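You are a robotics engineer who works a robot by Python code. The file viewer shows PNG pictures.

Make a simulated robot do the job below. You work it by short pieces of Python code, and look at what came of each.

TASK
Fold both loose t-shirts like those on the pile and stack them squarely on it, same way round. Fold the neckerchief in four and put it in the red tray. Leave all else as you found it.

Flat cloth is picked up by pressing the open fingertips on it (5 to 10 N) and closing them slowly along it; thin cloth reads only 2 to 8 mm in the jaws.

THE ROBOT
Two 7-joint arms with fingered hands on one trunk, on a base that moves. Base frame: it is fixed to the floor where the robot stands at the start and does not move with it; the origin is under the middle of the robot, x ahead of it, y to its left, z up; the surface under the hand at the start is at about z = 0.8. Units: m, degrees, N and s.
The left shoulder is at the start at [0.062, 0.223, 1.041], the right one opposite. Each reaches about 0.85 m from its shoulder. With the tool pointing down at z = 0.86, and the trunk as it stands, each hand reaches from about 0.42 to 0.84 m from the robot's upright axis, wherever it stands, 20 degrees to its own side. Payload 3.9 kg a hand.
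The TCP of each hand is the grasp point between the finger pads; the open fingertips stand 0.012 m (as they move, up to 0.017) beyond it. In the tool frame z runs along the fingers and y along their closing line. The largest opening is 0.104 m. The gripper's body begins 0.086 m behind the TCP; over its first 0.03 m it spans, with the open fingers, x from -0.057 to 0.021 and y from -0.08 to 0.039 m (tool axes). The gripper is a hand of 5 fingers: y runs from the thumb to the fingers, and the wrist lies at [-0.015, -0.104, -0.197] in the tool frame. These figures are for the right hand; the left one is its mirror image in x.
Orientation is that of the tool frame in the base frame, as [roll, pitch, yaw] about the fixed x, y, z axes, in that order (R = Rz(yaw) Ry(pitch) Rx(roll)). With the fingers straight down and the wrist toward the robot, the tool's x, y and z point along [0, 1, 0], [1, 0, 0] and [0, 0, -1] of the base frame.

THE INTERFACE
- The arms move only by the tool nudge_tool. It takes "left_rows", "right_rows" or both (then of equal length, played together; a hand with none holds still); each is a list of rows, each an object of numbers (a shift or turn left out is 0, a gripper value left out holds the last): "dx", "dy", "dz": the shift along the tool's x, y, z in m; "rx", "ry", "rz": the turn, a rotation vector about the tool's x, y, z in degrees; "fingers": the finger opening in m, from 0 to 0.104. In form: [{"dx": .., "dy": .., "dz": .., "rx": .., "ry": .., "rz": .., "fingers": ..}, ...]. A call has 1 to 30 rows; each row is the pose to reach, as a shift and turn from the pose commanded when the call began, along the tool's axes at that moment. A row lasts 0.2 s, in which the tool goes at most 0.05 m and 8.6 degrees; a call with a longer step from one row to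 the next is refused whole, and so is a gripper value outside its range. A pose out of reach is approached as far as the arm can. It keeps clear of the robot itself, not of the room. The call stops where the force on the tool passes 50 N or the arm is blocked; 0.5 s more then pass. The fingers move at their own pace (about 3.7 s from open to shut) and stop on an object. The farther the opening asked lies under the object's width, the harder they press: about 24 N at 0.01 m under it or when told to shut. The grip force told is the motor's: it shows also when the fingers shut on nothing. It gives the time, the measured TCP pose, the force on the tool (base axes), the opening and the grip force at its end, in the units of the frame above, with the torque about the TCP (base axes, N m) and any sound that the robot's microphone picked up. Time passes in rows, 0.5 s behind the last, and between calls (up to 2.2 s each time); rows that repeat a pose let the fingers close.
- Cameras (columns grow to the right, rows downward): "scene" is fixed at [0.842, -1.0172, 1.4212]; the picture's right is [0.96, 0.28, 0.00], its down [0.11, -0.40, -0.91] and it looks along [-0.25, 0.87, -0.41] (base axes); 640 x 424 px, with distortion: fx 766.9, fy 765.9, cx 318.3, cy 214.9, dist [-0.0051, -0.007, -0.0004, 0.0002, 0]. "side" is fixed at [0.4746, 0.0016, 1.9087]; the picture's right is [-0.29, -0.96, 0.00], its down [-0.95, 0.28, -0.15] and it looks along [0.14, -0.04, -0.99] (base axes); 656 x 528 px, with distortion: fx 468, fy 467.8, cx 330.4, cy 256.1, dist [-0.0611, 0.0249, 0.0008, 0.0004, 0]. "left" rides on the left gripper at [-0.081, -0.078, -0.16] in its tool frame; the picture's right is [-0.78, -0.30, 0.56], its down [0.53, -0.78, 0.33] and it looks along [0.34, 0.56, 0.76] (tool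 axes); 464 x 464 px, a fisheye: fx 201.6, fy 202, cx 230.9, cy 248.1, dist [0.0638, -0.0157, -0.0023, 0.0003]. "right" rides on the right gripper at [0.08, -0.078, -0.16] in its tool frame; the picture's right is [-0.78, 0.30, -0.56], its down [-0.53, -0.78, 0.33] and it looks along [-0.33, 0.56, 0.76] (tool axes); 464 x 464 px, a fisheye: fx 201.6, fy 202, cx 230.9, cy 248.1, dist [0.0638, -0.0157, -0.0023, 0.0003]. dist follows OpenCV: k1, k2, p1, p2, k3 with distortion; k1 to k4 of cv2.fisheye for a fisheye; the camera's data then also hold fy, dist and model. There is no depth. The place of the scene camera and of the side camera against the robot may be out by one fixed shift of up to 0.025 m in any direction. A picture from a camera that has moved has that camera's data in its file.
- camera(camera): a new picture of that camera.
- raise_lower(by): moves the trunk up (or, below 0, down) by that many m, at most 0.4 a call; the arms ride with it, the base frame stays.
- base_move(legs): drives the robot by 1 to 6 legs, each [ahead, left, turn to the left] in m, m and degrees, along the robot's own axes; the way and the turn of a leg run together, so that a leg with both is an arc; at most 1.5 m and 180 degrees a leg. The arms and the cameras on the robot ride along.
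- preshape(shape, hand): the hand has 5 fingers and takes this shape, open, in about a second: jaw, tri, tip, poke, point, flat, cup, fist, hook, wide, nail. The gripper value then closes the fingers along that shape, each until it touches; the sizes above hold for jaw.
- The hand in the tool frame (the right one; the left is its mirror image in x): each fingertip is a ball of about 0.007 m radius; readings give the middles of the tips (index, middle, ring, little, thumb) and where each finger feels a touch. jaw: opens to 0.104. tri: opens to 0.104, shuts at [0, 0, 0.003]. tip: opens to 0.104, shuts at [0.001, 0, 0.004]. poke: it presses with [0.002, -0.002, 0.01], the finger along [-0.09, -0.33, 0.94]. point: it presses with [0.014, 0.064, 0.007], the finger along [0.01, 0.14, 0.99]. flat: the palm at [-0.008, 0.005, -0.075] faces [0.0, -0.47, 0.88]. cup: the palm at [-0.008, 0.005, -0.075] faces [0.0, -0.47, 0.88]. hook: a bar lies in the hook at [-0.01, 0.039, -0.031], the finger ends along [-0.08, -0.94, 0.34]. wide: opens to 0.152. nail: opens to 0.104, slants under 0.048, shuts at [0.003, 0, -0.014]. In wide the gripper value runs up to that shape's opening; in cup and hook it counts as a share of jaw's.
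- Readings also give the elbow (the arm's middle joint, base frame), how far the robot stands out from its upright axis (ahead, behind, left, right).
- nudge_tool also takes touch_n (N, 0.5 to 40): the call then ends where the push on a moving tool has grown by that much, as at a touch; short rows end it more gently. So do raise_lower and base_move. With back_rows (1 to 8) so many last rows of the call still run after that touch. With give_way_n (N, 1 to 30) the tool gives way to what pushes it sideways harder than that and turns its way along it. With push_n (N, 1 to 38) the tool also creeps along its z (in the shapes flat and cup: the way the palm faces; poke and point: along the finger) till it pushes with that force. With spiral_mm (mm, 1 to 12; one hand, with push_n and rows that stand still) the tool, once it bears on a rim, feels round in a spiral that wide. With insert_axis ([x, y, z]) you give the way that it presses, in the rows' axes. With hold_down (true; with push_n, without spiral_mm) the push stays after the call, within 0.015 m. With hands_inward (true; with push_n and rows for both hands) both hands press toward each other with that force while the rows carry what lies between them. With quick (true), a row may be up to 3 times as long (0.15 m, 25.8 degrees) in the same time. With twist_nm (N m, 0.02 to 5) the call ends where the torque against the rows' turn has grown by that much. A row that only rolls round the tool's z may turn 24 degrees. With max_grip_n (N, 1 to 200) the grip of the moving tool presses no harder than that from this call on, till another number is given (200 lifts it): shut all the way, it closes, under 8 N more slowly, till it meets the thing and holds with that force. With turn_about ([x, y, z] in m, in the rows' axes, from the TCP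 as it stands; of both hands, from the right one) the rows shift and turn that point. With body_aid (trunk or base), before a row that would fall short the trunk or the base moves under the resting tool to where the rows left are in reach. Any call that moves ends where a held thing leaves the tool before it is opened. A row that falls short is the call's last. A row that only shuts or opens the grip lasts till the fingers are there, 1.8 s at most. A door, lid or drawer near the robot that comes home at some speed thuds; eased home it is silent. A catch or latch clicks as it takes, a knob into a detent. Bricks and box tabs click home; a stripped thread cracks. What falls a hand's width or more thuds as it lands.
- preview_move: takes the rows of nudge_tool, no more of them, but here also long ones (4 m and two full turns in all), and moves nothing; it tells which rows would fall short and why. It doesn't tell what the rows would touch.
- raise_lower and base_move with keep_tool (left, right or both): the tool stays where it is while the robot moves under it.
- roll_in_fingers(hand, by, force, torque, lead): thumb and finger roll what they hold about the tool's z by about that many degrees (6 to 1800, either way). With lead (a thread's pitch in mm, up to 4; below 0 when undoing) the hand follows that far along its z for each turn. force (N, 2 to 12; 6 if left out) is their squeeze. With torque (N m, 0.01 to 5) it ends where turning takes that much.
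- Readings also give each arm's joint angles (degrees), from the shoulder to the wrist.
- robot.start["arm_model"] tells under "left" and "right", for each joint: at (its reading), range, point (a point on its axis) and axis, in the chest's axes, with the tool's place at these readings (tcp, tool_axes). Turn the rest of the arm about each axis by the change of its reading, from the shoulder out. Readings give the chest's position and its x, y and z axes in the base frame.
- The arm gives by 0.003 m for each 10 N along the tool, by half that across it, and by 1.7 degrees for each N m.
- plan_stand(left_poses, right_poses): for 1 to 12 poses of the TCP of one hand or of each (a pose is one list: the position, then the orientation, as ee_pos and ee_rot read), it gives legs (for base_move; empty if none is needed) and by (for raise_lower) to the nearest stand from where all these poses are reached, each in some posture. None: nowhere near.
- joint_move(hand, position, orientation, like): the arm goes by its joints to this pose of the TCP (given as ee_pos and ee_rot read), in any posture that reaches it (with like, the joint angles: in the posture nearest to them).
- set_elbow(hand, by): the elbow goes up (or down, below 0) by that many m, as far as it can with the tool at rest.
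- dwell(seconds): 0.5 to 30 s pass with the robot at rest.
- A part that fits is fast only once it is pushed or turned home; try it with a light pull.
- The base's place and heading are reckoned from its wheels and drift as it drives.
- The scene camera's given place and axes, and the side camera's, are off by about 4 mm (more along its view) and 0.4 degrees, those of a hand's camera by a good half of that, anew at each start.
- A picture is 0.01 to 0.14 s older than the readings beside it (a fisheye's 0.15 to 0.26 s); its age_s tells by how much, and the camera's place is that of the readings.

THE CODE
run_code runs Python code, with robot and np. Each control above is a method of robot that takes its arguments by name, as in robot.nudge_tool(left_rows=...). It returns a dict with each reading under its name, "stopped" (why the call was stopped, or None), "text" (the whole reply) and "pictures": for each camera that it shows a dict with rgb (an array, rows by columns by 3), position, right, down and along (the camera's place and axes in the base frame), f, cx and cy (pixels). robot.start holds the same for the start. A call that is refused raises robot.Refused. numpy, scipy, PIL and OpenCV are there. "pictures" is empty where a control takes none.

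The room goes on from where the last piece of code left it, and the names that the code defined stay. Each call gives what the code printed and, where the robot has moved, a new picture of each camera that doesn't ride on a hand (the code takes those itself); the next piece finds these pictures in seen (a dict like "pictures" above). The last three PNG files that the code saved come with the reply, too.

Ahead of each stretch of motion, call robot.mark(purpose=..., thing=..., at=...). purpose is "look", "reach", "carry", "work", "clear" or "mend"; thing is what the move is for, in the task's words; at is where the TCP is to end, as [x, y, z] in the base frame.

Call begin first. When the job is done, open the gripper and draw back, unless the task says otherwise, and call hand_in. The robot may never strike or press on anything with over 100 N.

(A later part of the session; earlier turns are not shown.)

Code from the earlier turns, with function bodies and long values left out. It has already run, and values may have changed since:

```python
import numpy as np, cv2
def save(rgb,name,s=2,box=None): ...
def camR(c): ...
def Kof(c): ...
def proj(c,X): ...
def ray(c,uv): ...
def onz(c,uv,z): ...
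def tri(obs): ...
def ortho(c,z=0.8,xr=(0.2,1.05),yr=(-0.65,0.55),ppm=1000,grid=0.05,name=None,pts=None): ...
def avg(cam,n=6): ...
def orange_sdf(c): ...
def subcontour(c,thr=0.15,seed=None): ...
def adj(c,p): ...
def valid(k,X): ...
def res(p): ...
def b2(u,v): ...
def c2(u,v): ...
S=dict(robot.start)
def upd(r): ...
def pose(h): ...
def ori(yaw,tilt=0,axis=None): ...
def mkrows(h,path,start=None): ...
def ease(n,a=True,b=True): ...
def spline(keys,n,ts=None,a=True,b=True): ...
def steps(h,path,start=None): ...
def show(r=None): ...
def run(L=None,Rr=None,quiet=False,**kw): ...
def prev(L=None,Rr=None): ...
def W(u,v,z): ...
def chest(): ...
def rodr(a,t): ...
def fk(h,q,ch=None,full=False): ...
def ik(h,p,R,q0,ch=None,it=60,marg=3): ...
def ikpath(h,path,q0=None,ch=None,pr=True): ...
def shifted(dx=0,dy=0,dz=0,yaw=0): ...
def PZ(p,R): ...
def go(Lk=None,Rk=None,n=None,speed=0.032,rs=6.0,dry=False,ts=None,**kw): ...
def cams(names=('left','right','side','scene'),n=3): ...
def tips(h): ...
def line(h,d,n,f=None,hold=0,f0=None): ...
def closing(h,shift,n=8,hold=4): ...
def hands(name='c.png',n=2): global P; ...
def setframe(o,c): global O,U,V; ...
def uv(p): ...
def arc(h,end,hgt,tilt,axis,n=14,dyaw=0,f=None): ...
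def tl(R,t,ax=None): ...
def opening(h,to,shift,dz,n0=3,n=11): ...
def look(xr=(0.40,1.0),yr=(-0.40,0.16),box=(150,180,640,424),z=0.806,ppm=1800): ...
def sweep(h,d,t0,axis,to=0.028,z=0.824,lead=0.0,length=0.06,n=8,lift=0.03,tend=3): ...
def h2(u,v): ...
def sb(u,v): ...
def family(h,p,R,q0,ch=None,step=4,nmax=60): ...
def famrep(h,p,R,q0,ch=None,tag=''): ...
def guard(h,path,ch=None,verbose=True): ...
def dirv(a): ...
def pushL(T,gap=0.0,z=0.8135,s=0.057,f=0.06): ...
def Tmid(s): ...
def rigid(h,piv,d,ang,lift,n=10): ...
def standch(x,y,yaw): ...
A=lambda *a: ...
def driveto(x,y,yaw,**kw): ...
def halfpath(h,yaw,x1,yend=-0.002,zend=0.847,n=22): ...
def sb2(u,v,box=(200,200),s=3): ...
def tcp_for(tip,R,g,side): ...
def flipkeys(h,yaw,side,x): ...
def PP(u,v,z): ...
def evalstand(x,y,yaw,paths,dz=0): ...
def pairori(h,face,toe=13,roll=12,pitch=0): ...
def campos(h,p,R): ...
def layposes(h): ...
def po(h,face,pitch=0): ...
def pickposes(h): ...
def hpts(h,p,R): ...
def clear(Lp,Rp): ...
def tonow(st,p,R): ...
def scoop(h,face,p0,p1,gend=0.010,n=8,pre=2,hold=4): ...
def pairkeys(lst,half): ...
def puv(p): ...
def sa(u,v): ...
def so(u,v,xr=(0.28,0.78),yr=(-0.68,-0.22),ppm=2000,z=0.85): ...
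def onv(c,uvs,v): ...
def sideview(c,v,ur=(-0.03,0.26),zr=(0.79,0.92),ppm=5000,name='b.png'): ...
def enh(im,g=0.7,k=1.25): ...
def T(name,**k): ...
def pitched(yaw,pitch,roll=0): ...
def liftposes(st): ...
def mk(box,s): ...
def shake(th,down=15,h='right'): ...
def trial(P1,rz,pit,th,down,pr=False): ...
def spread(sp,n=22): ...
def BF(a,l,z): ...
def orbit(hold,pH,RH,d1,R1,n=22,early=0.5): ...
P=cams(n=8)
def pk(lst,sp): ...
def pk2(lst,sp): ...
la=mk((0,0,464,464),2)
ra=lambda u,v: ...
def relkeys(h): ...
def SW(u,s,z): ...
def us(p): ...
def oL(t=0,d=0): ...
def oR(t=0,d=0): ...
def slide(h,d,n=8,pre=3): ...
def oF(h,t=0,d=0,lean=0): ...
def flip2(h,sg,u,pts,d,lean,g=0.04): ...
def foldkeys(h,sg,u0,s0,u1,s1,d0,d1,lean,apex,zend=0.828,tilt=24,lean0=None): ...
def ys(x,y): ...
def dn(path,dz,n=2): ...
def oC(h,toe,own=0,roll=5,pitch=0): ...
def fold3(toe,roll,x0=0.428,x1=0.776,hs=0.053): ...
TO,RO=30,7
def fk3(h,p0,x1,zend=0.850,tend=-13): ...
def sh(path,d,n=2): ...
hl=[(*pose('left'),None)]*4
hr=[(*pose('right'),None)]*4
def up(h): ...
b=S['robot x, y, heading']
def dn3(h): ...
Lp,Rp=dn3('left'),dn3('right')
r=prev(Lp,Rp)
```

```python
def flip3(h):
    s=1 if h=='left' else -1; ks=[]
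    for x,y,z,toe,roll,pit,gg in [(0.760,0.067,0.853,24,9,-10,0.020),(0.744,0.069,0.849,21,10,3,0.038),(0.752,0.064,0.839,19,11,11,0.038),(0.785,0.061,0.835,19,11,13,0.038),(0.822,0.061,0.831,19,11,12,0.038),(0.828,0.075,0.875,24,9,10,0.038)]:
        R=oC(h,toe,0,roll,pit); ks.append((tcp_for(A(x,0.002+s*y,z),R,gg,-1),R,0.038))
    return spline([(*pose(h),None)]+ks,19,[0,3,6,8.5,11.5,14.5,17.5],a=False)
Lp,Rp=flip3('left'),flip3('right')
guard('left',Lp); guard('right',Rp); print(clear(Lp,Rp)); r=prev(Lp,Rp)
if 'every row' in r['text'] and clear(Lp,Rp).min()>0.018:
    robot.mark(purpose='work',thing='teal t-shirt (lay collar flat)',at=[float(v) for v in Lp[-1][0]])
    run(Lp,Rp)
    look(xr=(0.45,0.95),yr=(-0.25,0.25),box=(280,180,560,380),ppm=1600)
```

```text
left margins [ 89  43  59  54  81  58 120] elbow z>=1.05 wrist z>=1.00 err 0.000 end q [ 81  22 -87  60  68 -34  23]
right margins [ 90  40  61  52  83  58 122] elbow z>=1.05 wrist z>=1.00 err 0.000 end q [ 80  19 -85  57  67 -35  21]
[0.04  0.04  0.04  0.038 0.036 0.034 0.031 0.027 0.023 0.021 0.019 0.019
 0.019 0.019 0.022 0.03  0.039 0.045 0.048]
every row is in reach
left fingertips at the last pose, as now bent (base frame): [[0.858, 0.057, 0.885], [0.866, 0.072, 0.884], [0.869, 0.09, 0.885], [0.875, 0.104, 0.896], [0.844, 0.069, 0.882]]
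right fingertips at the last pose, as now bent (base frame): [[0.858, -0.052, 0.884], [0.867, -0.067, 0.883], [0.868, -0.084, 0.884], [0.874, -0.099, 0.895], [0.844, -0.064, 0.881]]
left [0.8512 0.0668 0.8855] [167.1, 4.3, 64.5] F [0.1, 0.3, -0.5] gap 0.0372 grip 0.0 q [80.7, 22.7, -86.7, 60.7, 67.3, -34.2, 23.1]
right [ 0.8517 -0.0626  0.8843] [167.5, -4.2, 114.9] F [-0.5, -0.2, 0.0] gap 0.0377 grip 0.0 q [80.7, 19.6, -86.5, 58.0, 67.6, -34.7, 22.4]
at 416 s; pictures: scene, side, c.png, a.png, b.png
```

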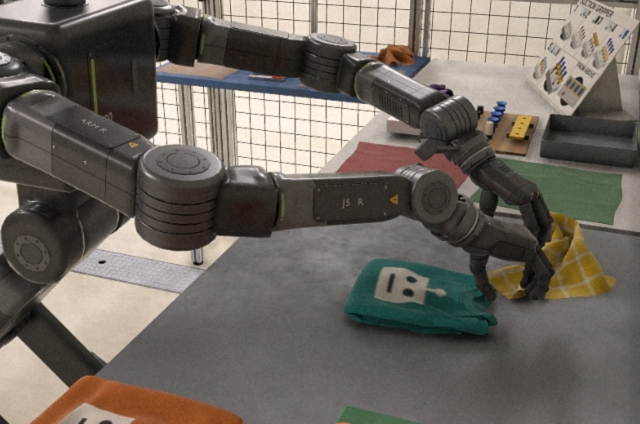

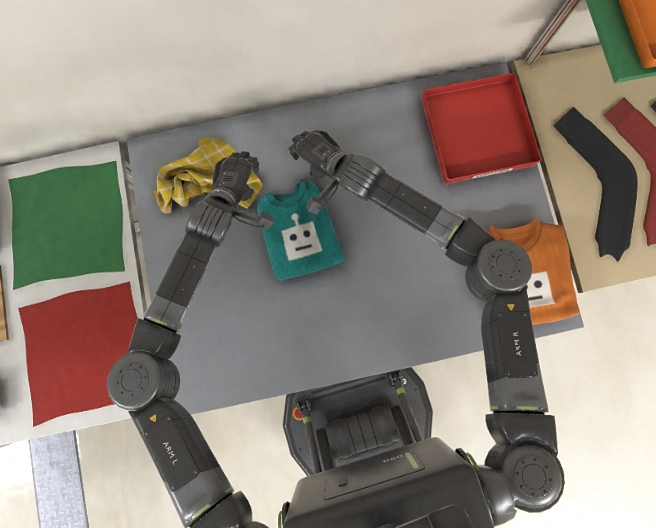

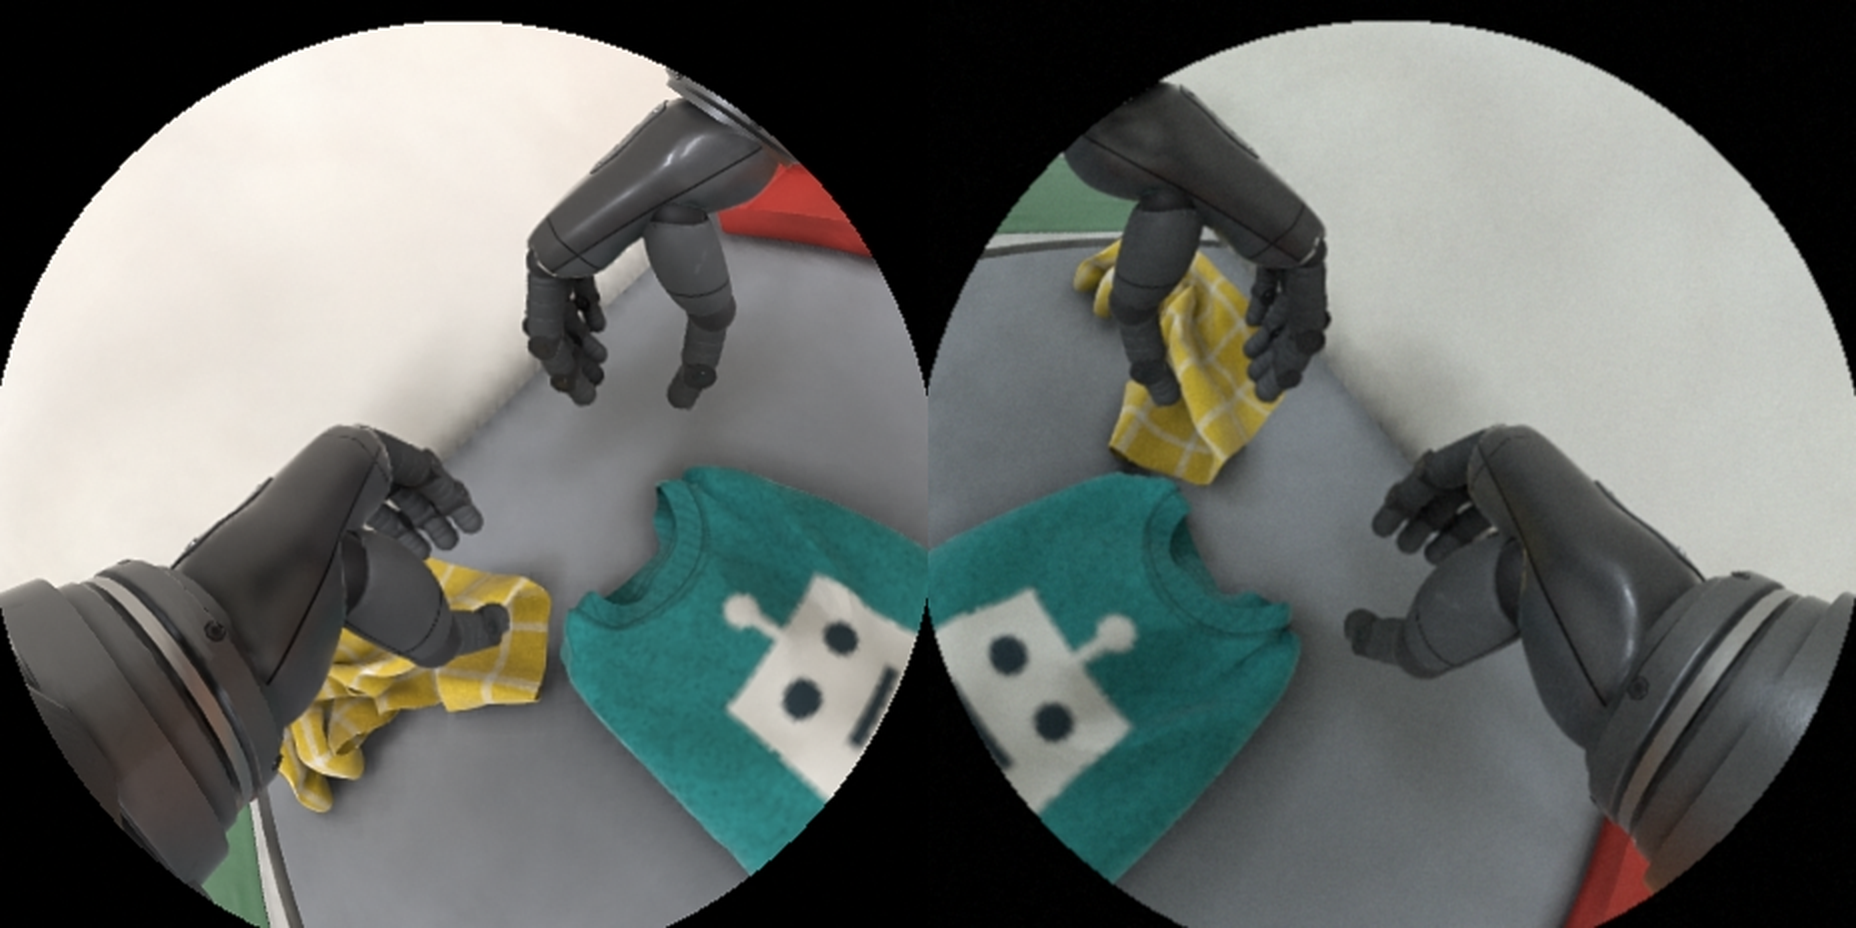

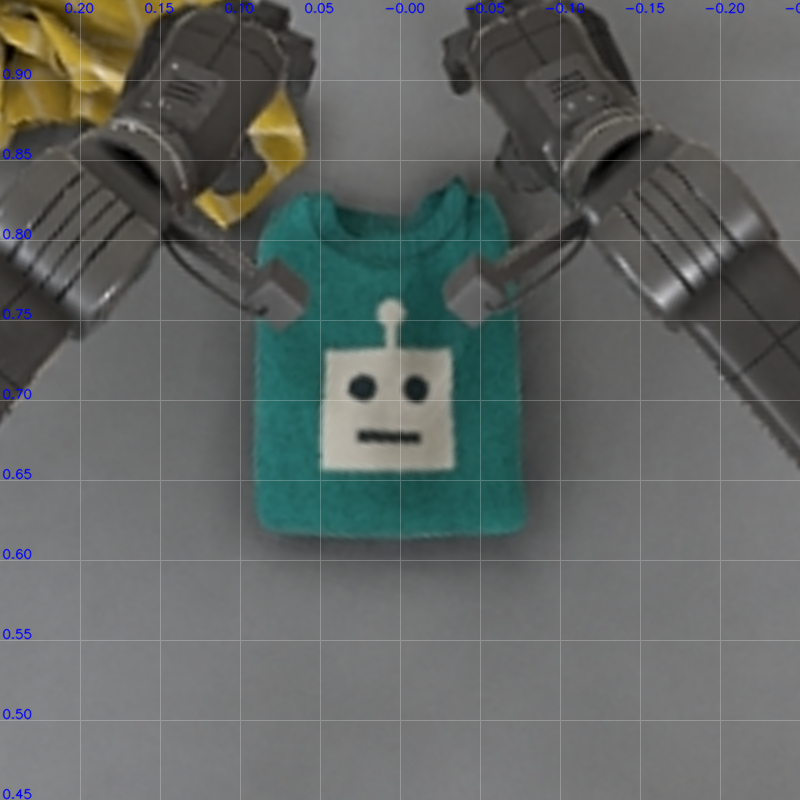

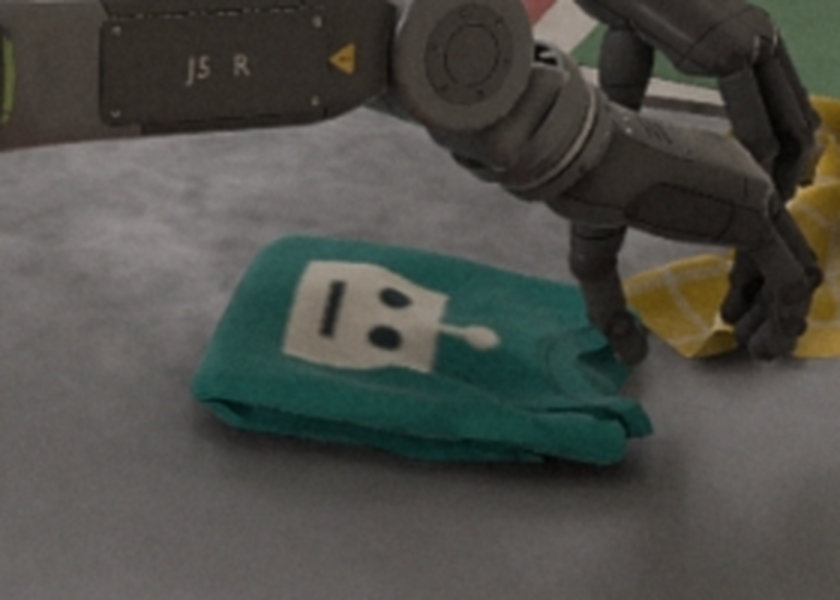

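```python
sca=mk((280,180,560,380),3)
def o2p(x,y,z=0.806): return proj(P['side'],[x,y,z])[0]
sda=lambda x,y: o2p(x,y)
T('eyeL',l=(802,698),r=(1009,654),sc=(396,298),sd=(0.7075,0.0235))
T('eyeR',l=(841,638),r=(1053,722),sc=(387,337),sd=(0.707,-0.0095))
T('ball',l=(741,609),r=(1117,633),sc=(482,338),sd=(0.755,0.005))
T('TL',l=(728,710),r=(1033,590),sc=(450,293),sd=(0.732,0.046))
T('TR',l=(815,574),r=(1133,725),sc=(432,373),sd=(0.732,-0.033))
T('BR',sc=(282,353),sd=(0.656,-0.034))
T('BL',sc=(312,261),sd=(0.656,0.049))
for q in [(600,710),(680,800),(740,868)]: print('Ledge',[np.round(onz(P['left'],la(*q),z)[0],3) for z in(0.815,0.83)])
for q in [(1270,715),(1190,800),(1120,872)]: print('Redge',[np.round(onz(P['right'],ra(*q),z)[0],3) for z in(0.815,0.83)])
save(enh(P['scene']['rgb']),'b.png',8,(330,245,520,350))
```

```text
eyeL [0.704 0.018 0.844] [array([3.6, 4.8]), array([-4.3, -4. ]), array([1.4, 1.7]), array([ 1.5, -2.2])]
eyeR [ 0.704 -0.014  0.84 ] [array([3.6, 3. ]), array([-4.1, -4.4]), array([0.8, 1.2]), array([ 1.4, -2. ])]
ball [0.749 0.    0.84 ] [array([3.1, 2.8]), array([-3.7, -4. ]), array([1.1, 0.6]), array([ 1.6, -1.7])]
TL [0.728 0.039 0.839] [array([2. , 3.5]), array([-4.4, -5.2]), array([0.9, 1.8]), array([ 1.9, -1.9])]
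TR [ 0.729 -0.035  0.836] [array([3.8, 1.3]), array([-4.4, -2.9]), array([0.7, 0.9]), array([ 0.7, -2. ])]
BR [ 0.652 -0.033  0.836] [array([-0.6,  0. ]), array([-0.2, -0.3])]
BL [0.651 0.047 0.845] [array([-0.6,  0. ]), array([-0.2, -0.4])]
Ledge [array([0.781, 0.077, 0.815]), array([0.777, 0.076, 0.83 ])]
Ledge [array([0.72 , 0.081, 0.815]), array([0.72 , 0.079, 0.83 ])]
Ledge [array([0.675, 0.085, 0.815]), array([0.678, 0.083, 0.83 ])]
Redge [array([ 0.787, -0.08 ,  0.815]), array([ 0.782, -0.078,  0.83 ])]
Redge [array([ 0.727, -0.081,  0.815]), array([ 0.727, -0.079,  0.83 ])]
Redge [array([ 0.677, -0.083,  0.815]), array([ 0.68, -0.08,  0.83])]
at 416 s; pictures: b.png
```

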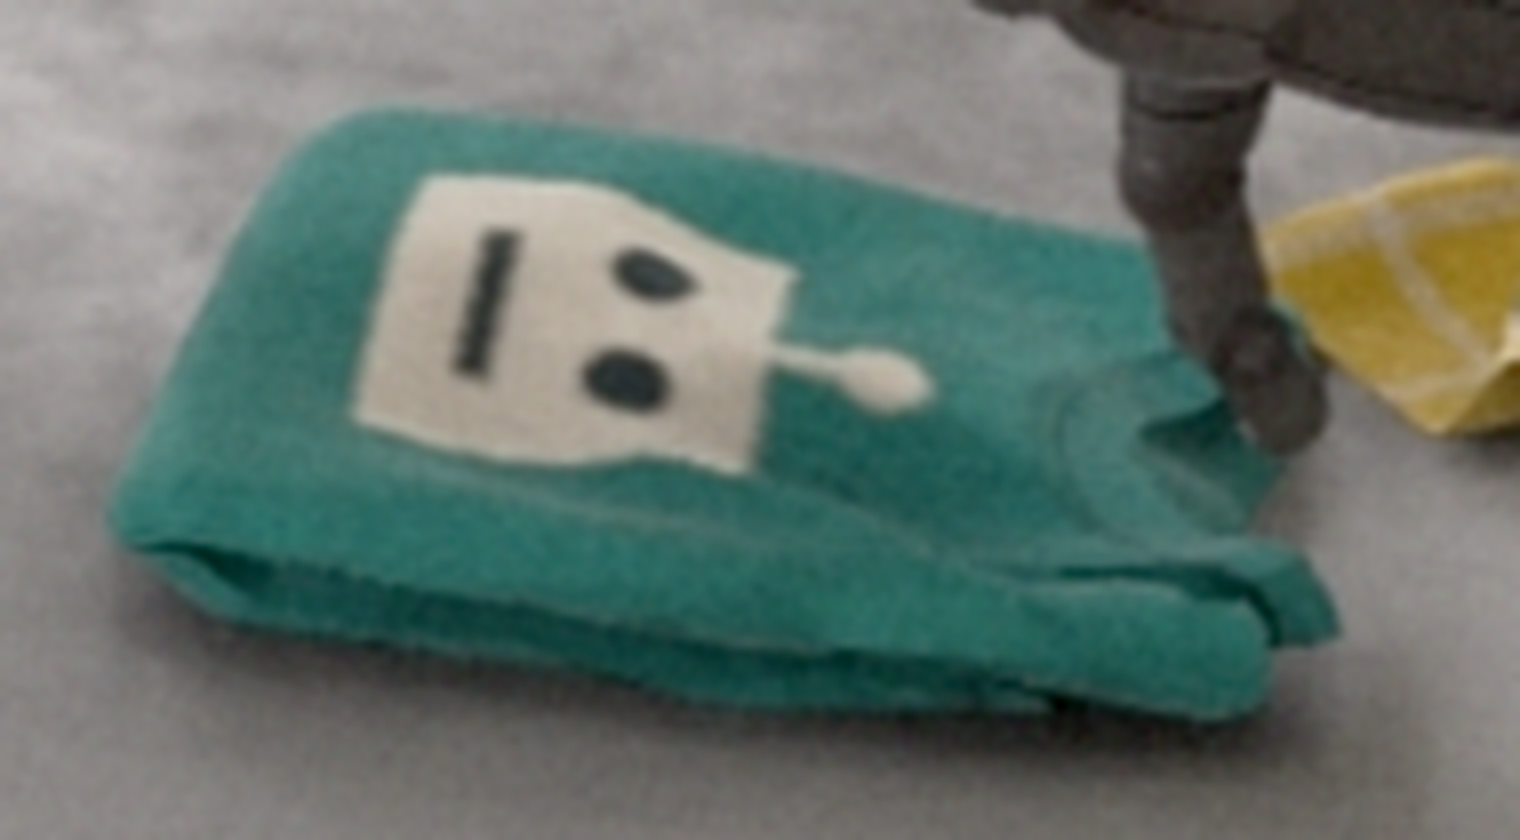

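```python
e1=T('eyeL',l=(802,698),r=(1009,654)); e2=T('eyeR',l=(841,638),r=(1053,722)); T('ball',l=(741,609),r=(1117,633))
T('eyeL',sc=(396,298),sd=(0.7075,0.0235)); T('eyeR',sc=(387,337),sd=(0.707,-0.0095)); T('ball',sc=(482,338),sd=(0.755,0.005))
ax=0.0; PG=33; g=0.05; XG=0.724
def gpose(h,s,z,gg,pit=PG,x=XG):
    sg=1 if h=='left' else -1; R=oF(h,pit,0,0)
    return (tcp_for(A(x,0.000+sg*s,z),R,gg,-1),R,gg)
def appr(h):
    sg=1 if h=='left' else -1; p1=gpose(h,0.099,0.8125,g); 
    return spline([(*pose(h),None),(A(0.79,sg*0.095,0.91),oF(h,20,38,0),g),(p1[0]+A(0.006,sg*0.012,0.04),oF(h,PG-2,4,0),g),p1],17)
Lp,Rp=appr('left'),appr('right')
cl={h:[gpose(h,0.099-0.036*s,0.8095,0.05-0.032*s) for s in np.linspace(0,1,5)] for h in('left','right')}
guard('left',Lp+cl['left']); guard('right',Rp+cl['right']); print(clear(Lp,Rp),clear(cl['left'],cl['right']),steps('left',Lp)); r=prev(Lp,Rp)
o=ikpath('right',Rp,pr=False); print(np.round(o[-1][3],3))
```

```text
eyeL [0.706 0.015 0.838] [array([1.7, 1.1]), array([ 1.6, -1.2])]
eyeR [ 0.705 -0.017  0.832] [array([1.8, 1. ]), array([ 1.6, -1.4])]
ball [ 0.753 -0.003  0.832] [array([1.5, 1. ]), array([ 1.4, -1.2])]
eyeL [0.7   0.023 0.844] [array([-0.3, -0. ]), array([-0.1, -0.1])]
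eyeR [ 0.701 -0.009  0.839] [array([-0.4,  0. ]), array([-0.1, -0.2])]
ball [0.747 0.005 0.838] [array([-0.1, -0. ]), array([-0., -0.])]
left margins [89 43 61 38 34 42 77] elbow z>=1.00 wrist z>=0.93 err 0.000 end q [ 61  20 -59  40 130 -71 -95]
right margins [89 40 61 35 35 41 76] elbow z>=1.00 wrist z>=0.93 err 0.000 end q [ 62  17 -59  37 129 -72 -96]
[0.059 0.079 0.098 0.109 0.118 0.124 0.124 0.125 0.125 0.125 0.122 0.117
 0.112 0.106 0.097 0.087 0.082] [0.082 0.071 0.06  0.048 0.037] [np.float64(0.01735310784569654), np.float64(5.061518553549305)]
every row is in reach
left fingertips at the last pose, as now bent (base frame): [[0.718, 0.05, 0.844], [0.735, 0.05, 0.844], [0.752, 0.052, 0.848], [0.766, 0.057, 0.859], [0.724, 0.095, 0.816]]
right fingertips at the last pose, as now bent (base frame): [[0.718, -0.05, 0.845], [0.735, -0.05, 0.845], [0.751, -0.052, 0.849], [0.767, -0.056, 0.86], [0.724, -0.095, 0.817]]
[[ 0.175 -0.154  1.158]
 [ 0.174 -0.224  1.158]
 [ 0.253 -0.258  1.111]
 [ 0.448 -0.323  1.007]
 [ 0.543 -0.317  0.979]
 [ 0.739 -0.269  0.942]
 [ 0.739 -0.217  0.923]]
at 416 s; pictures: scene, side
```

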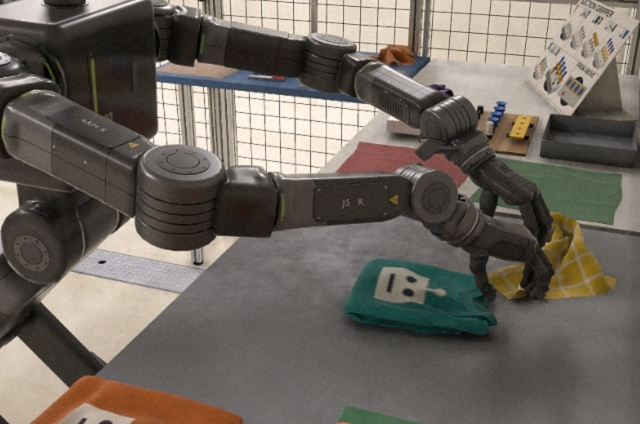

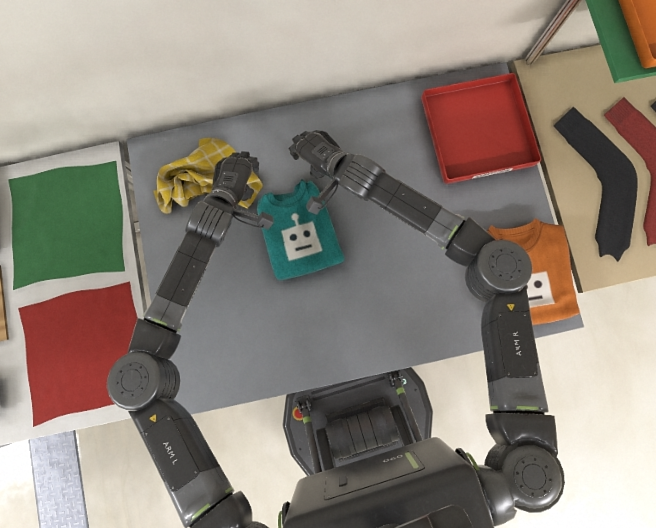

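```python
XG=0.728
def gpose(h,s,z,gg,pit=PG):
    sg=1 if h=='left' else -1; R=oF(h,pit,0,0)
    return (tcp_for(A(XG,0.000+sg*s,z),R,gg,-1),R,gg)
Lp,Rp=appr('left'),appr('right')
robot.mark(purpose='reach',thing='folded teal t-shirt (both sides)',at=[float(v) for v in Lp[-1][0]])
run(Lp,Rp); print(tips('left'),tips('right'),S['right_elbow'])
look(xr=(0.50,0.95),yr=(-0.33,0.33),box=(280,180,560,400),ppm=1600)
```

```text
left [0.7283 0.0739 0.8336] [147.1, 0.1, 0.3] F [0.1, 0.2, -0.1] gap 0.0465 grip 0.0 q [61.4, 21.9, -57.2, 41.4, 128.2, -73.0, -94.2]
right [ 0.7279 -0.0743  0.8337] [147.1, -0.1, -179.7] F [-0.6, -0.2, 0.2] gap 0.0478 grip 0.0 q [62.5, 18.8, -56.6, 37.4, 127.0, -75.3, -95.6]
[[0.7226 0.0441 0.8468]
 [0.7391 0.0446 0.8478]
 [0.7563 0.047  0.8516]
 [0.771  0.052  0.8616]
 [0.7277 0.1004 0.8129]] [[ 0.7219 -0.0451  0.847 ]
 [ 0.7391 -0.046   0.848 ]
 [ 0.7547 -0.0468  0.8511]
 [ 0.7705 -0.0517  0.8624]
 [ 0.7298 -0.0998  0.8129]] [0.449, -0.317, 1.009]
at 421 s; pictures: scene, side, c.png, a.png, b.png
```

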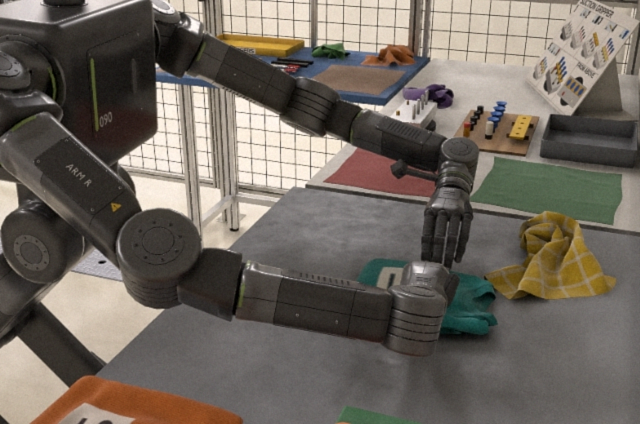

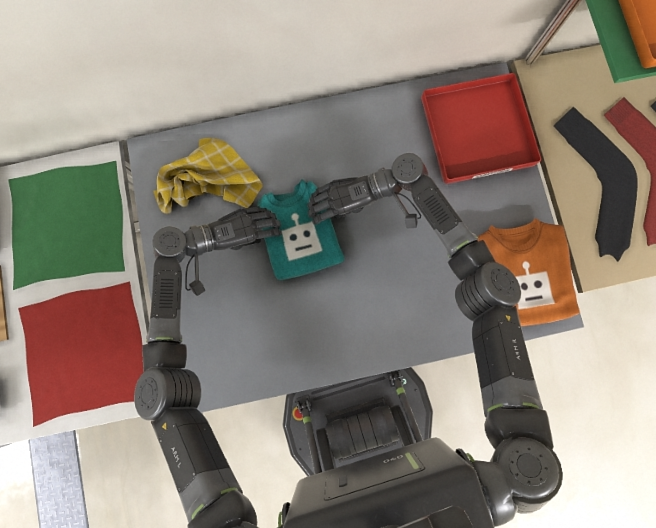

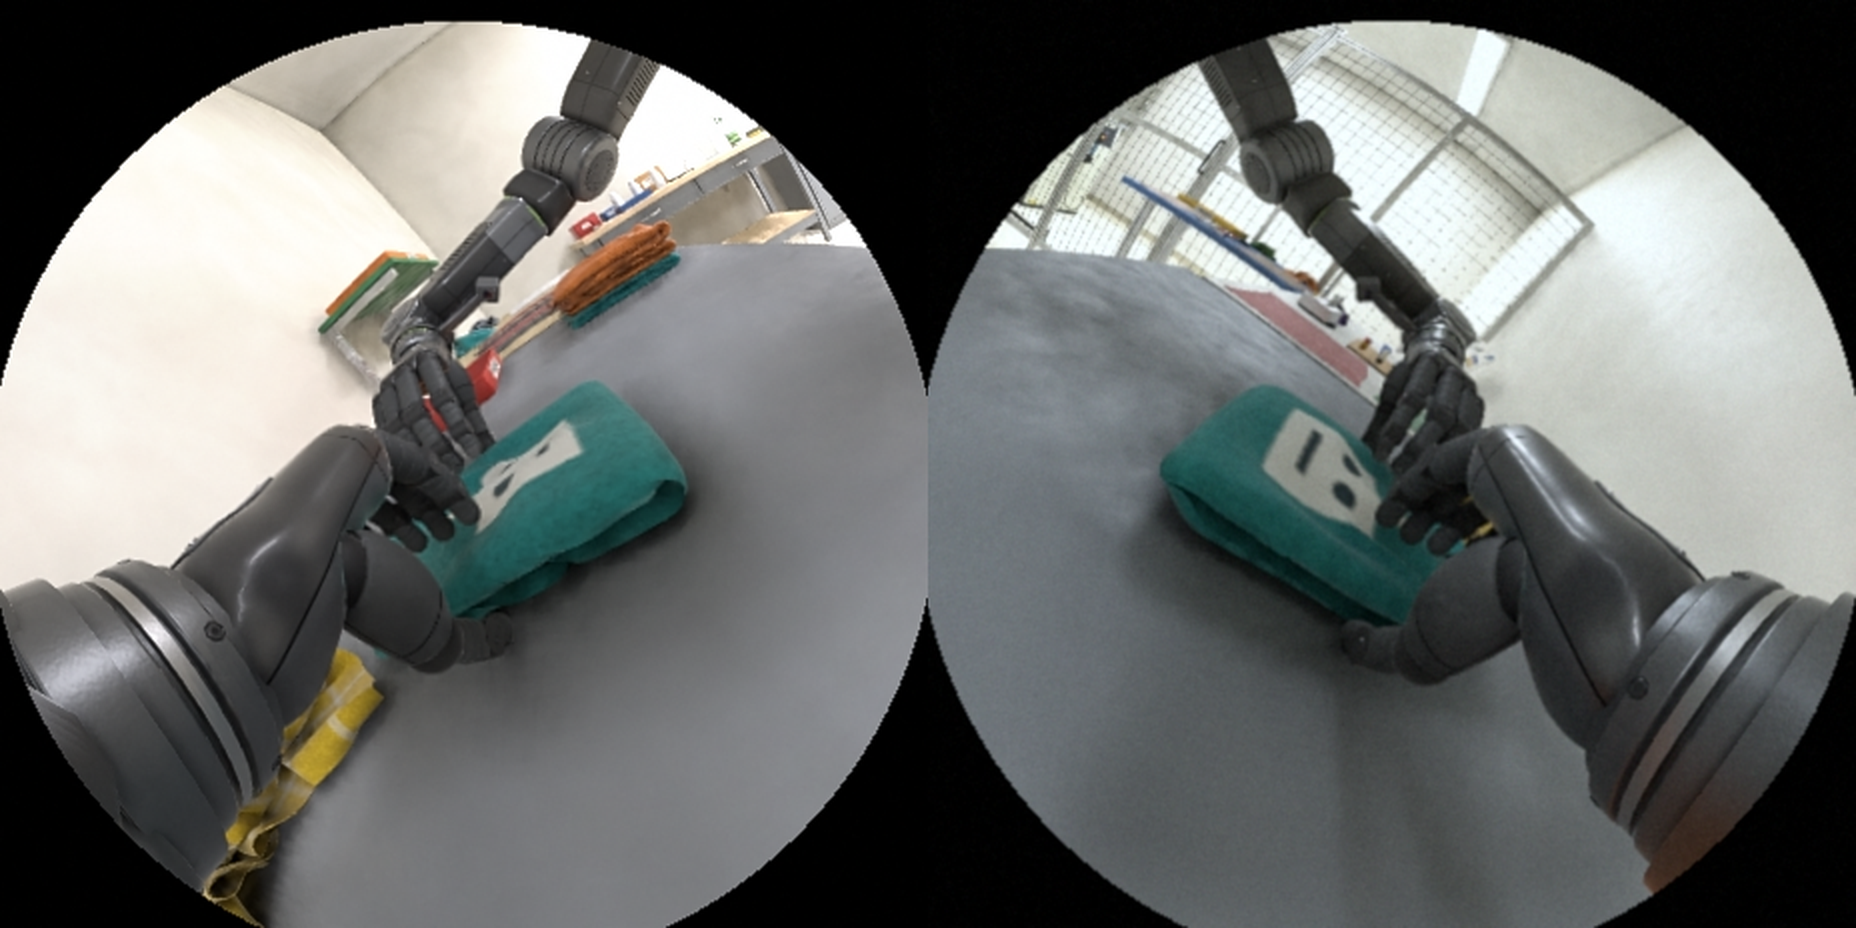

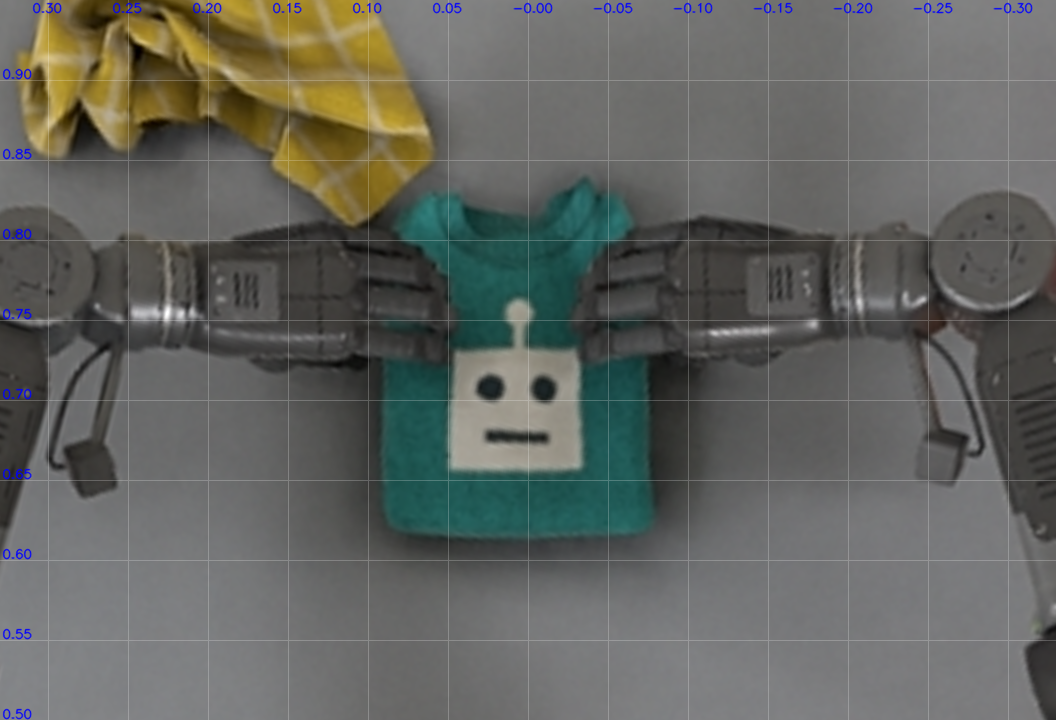

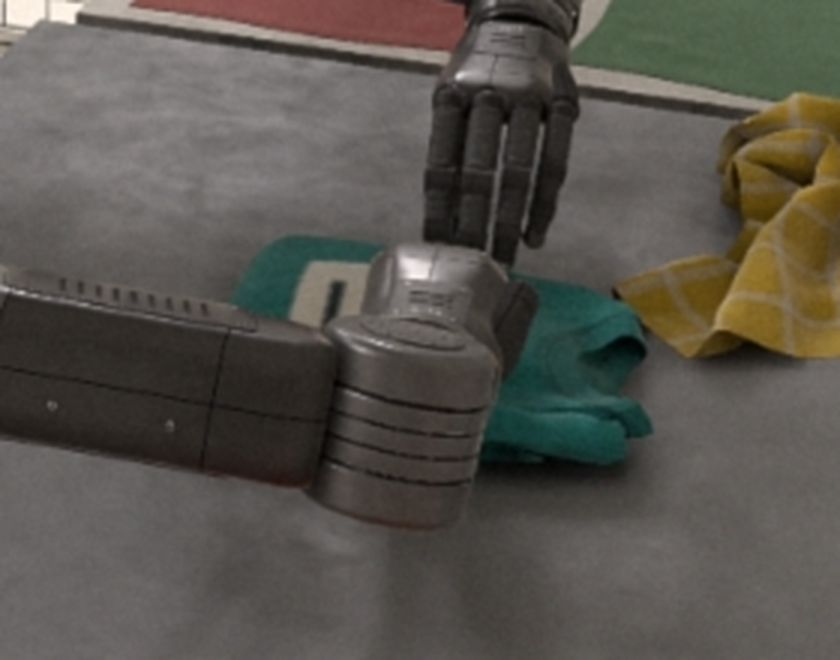

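```python
def scoop2(h):
    seq=[(0.096,0.8100,0.048,33,0.048),(0.091,0.8088,0.048,34,0.048),(0.085,0.8088,0.045,34.5,0.043),(0.080,0.8088,0.041,35,0.038),(0.075,0.8088,0.037,36,0.033),(0.070,0.8088,0.033,37,0.028),(0.065,0.8088,0.028,38,0.023),(0.061,0.8088,0.024,39,0.018),(0.057,0.8088,0.019,40,0.0),(0.055,0.8088,0.016,40,0.0)]
    out=[]
    for s,z,gg,pit,f in seq:
        p,R,_=gpose(h,s,z,gg,pit); out.append((p,R,f))
    return out+[out[-1]]*3
Lp,Rp=scoop2('left'),scoop2('right')
guard('left',Lp); guard('right',Rp); print(clear(Lp,Rp)); r=prev(Lp,Rp)
if 'every row' in r['text'] and clear(Lp,Rp).min()>0.012:
    robot.mark(purpose='work',thing='folded teal t-shirt (grip both sides)',at=[float(v) for v in Lp[-1][0]])
    run(Lp,Rp,max_grip_n=14); print(tips('left'),tips('right'))
    look(xr=(0.50,0.95),yr=(-0.33,0.33),box=(280,180,560,400),ppm=1600)
```

```text
left margins [108  38  90  27  32  38  69] elbow z>=1.00 wrist z>=0.91 err 0.000 end q [  61   15  -54   29  132  -77 -103]
right margins [108  35  90  23  33  36  68] elbow z>=1.00 wrist z>=0.91 err 0.000 end q [  62   12  -53   25  131  -79 -104]
[0.078 0.07  0.061 0.055 0.05  0.045 0.041 0.038 0.036 0.034 0.034 0.034
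 0.034]
every row is in reach
left fingertips at the last pose, as now bent (base frame): [[0.722, 0.018, 0.839], [0.739, 0.018, 0.839], [0.756, 0.021, 0.843], [0.77, 0.027, 0.853], [0.728, 0.069, 0.798]]
right fingertips at the last pose, as now bent (base frame): [[0.722, -0.019, 0.839], [0.739, -0.019, 0.839], [0.755, -0.021, 0.843], [0.771, -0.027, 0.853], [0.729, -0.069, 0.798]]
left [0.7282 0.0455 0.8222] [140.1, -0.2, -0.4] F [0.1, 0.5, 1.0] gap 0.0109 grip 14.1 q [60.3, 15.1, -53.2, 30.4, 131.2, -77.0, -102.4]
right [ 0.7289 -0.046   0.8227] [140.2, 0.2, -180.0] F [0.0, 0.4, 2.6] gap 0.0 grip 14.2 q [61.3, 12.6, -52.5, 27.2, 129.8, -78.0, -103.2]
[[0.7223 0.0336 0.8267]
 [0.7396 0.0341 0.8278]
 [0.7567 0.0384 0.8272]
 [0.7713 0.0455 0.8381]
 [0.7273 0.0505 0.8185]] [[ 0.7211 -0.0374  0.823 ]
 [ 0.7399 -0.0374  0.8215]
 [ 0.7563 -0.0441  0.8227]
 [ 0.7721 -0.0523  0.8329]
 [ 0.7279 -0.0524  0.8121]]
at 424 s; pictures: scene, side, c.png, a.png, b.png
```

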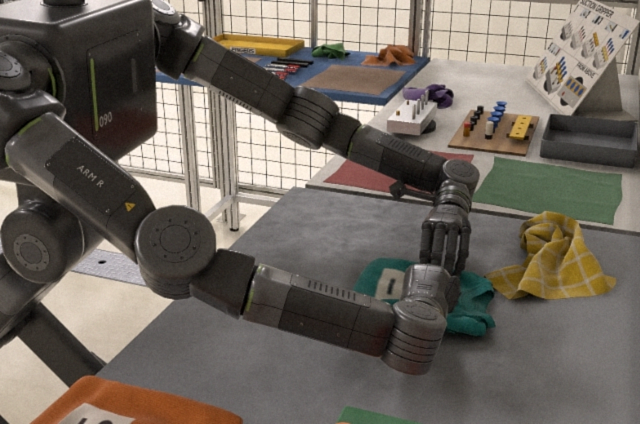

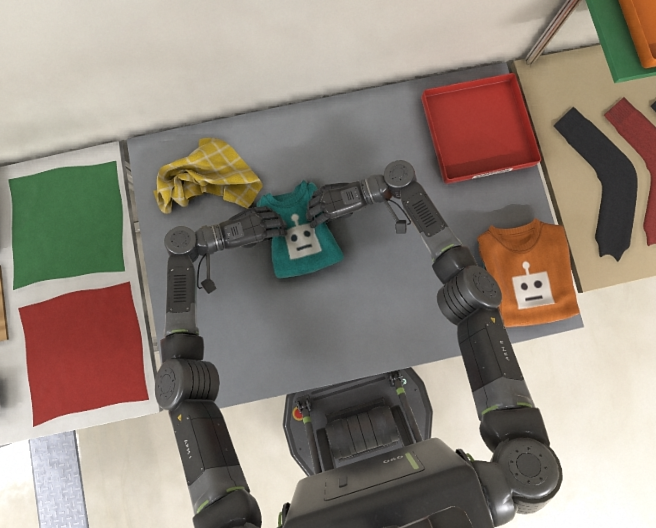

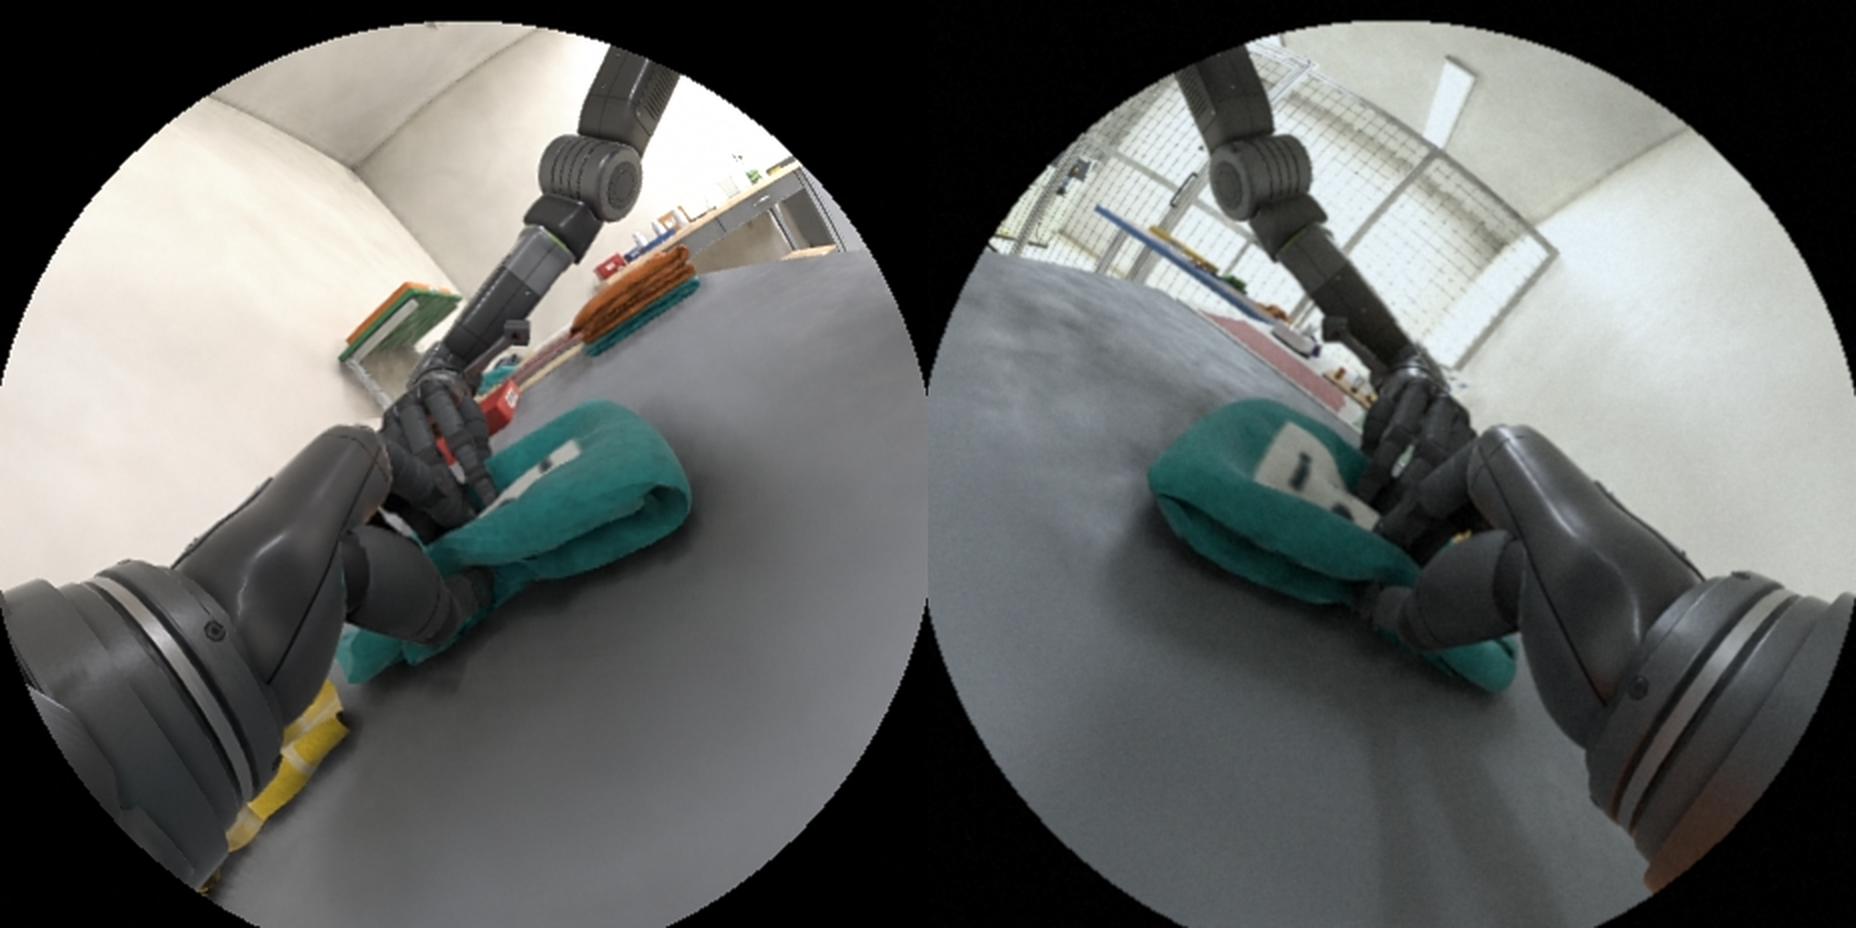

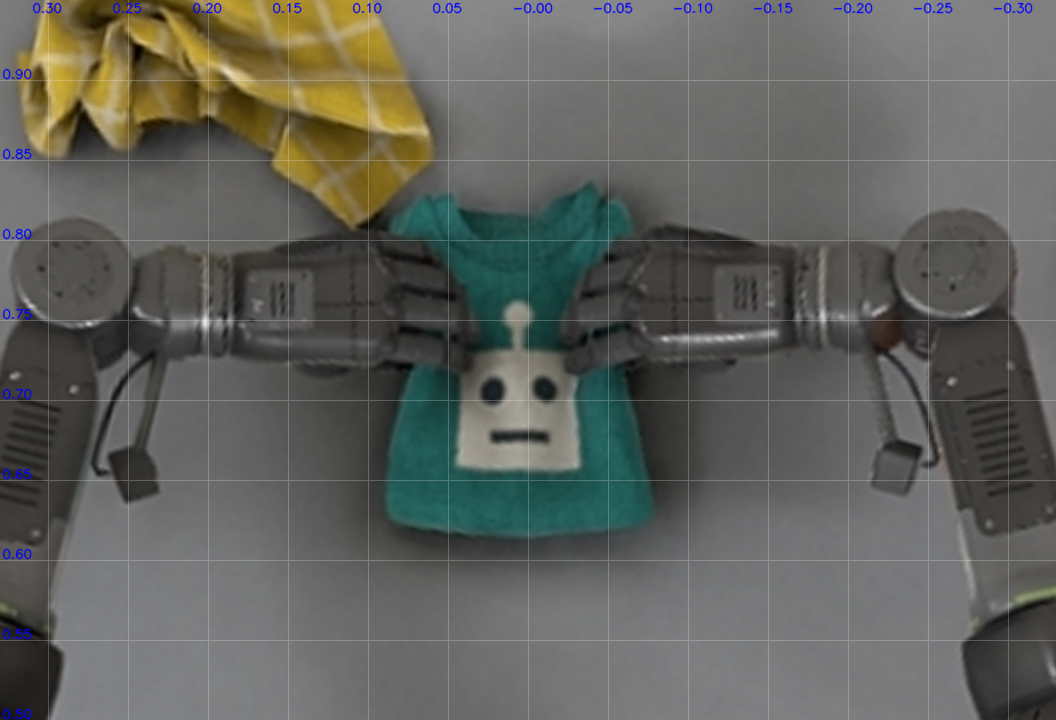

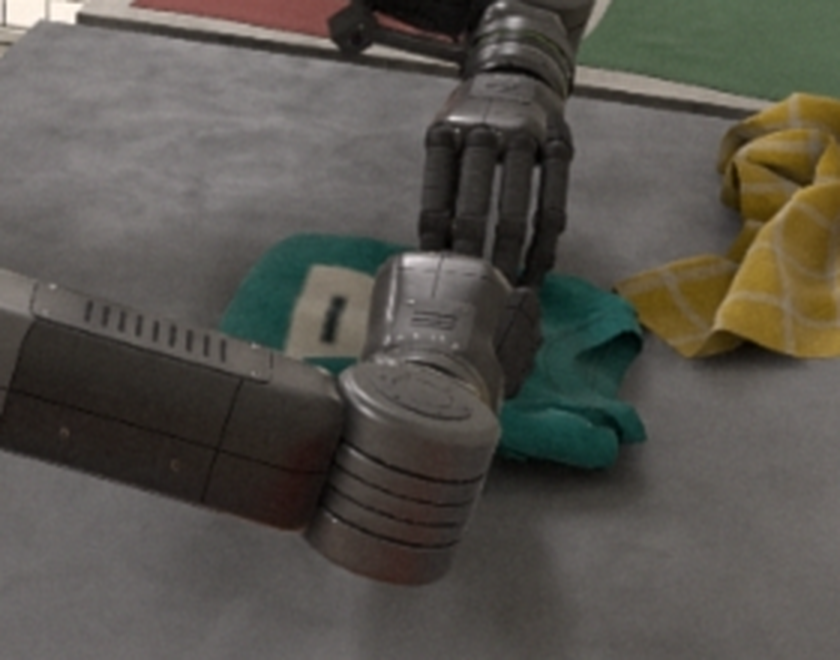

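```python
P=cams(n=6)
def enh2(rgb,gam=0.55):
    a=(np.asarray(rgb)/255.)**gam; return np.clip(a*270,0,255)
save(enh2(P['left']['rgb']),'a.png',7,(160,220,350,360))
save(enh2(P['right']['rgb'],0.5),'b.png',7,(110,220,300,360))
```

```text
at 424 s; pictures: a.png, b.png
```

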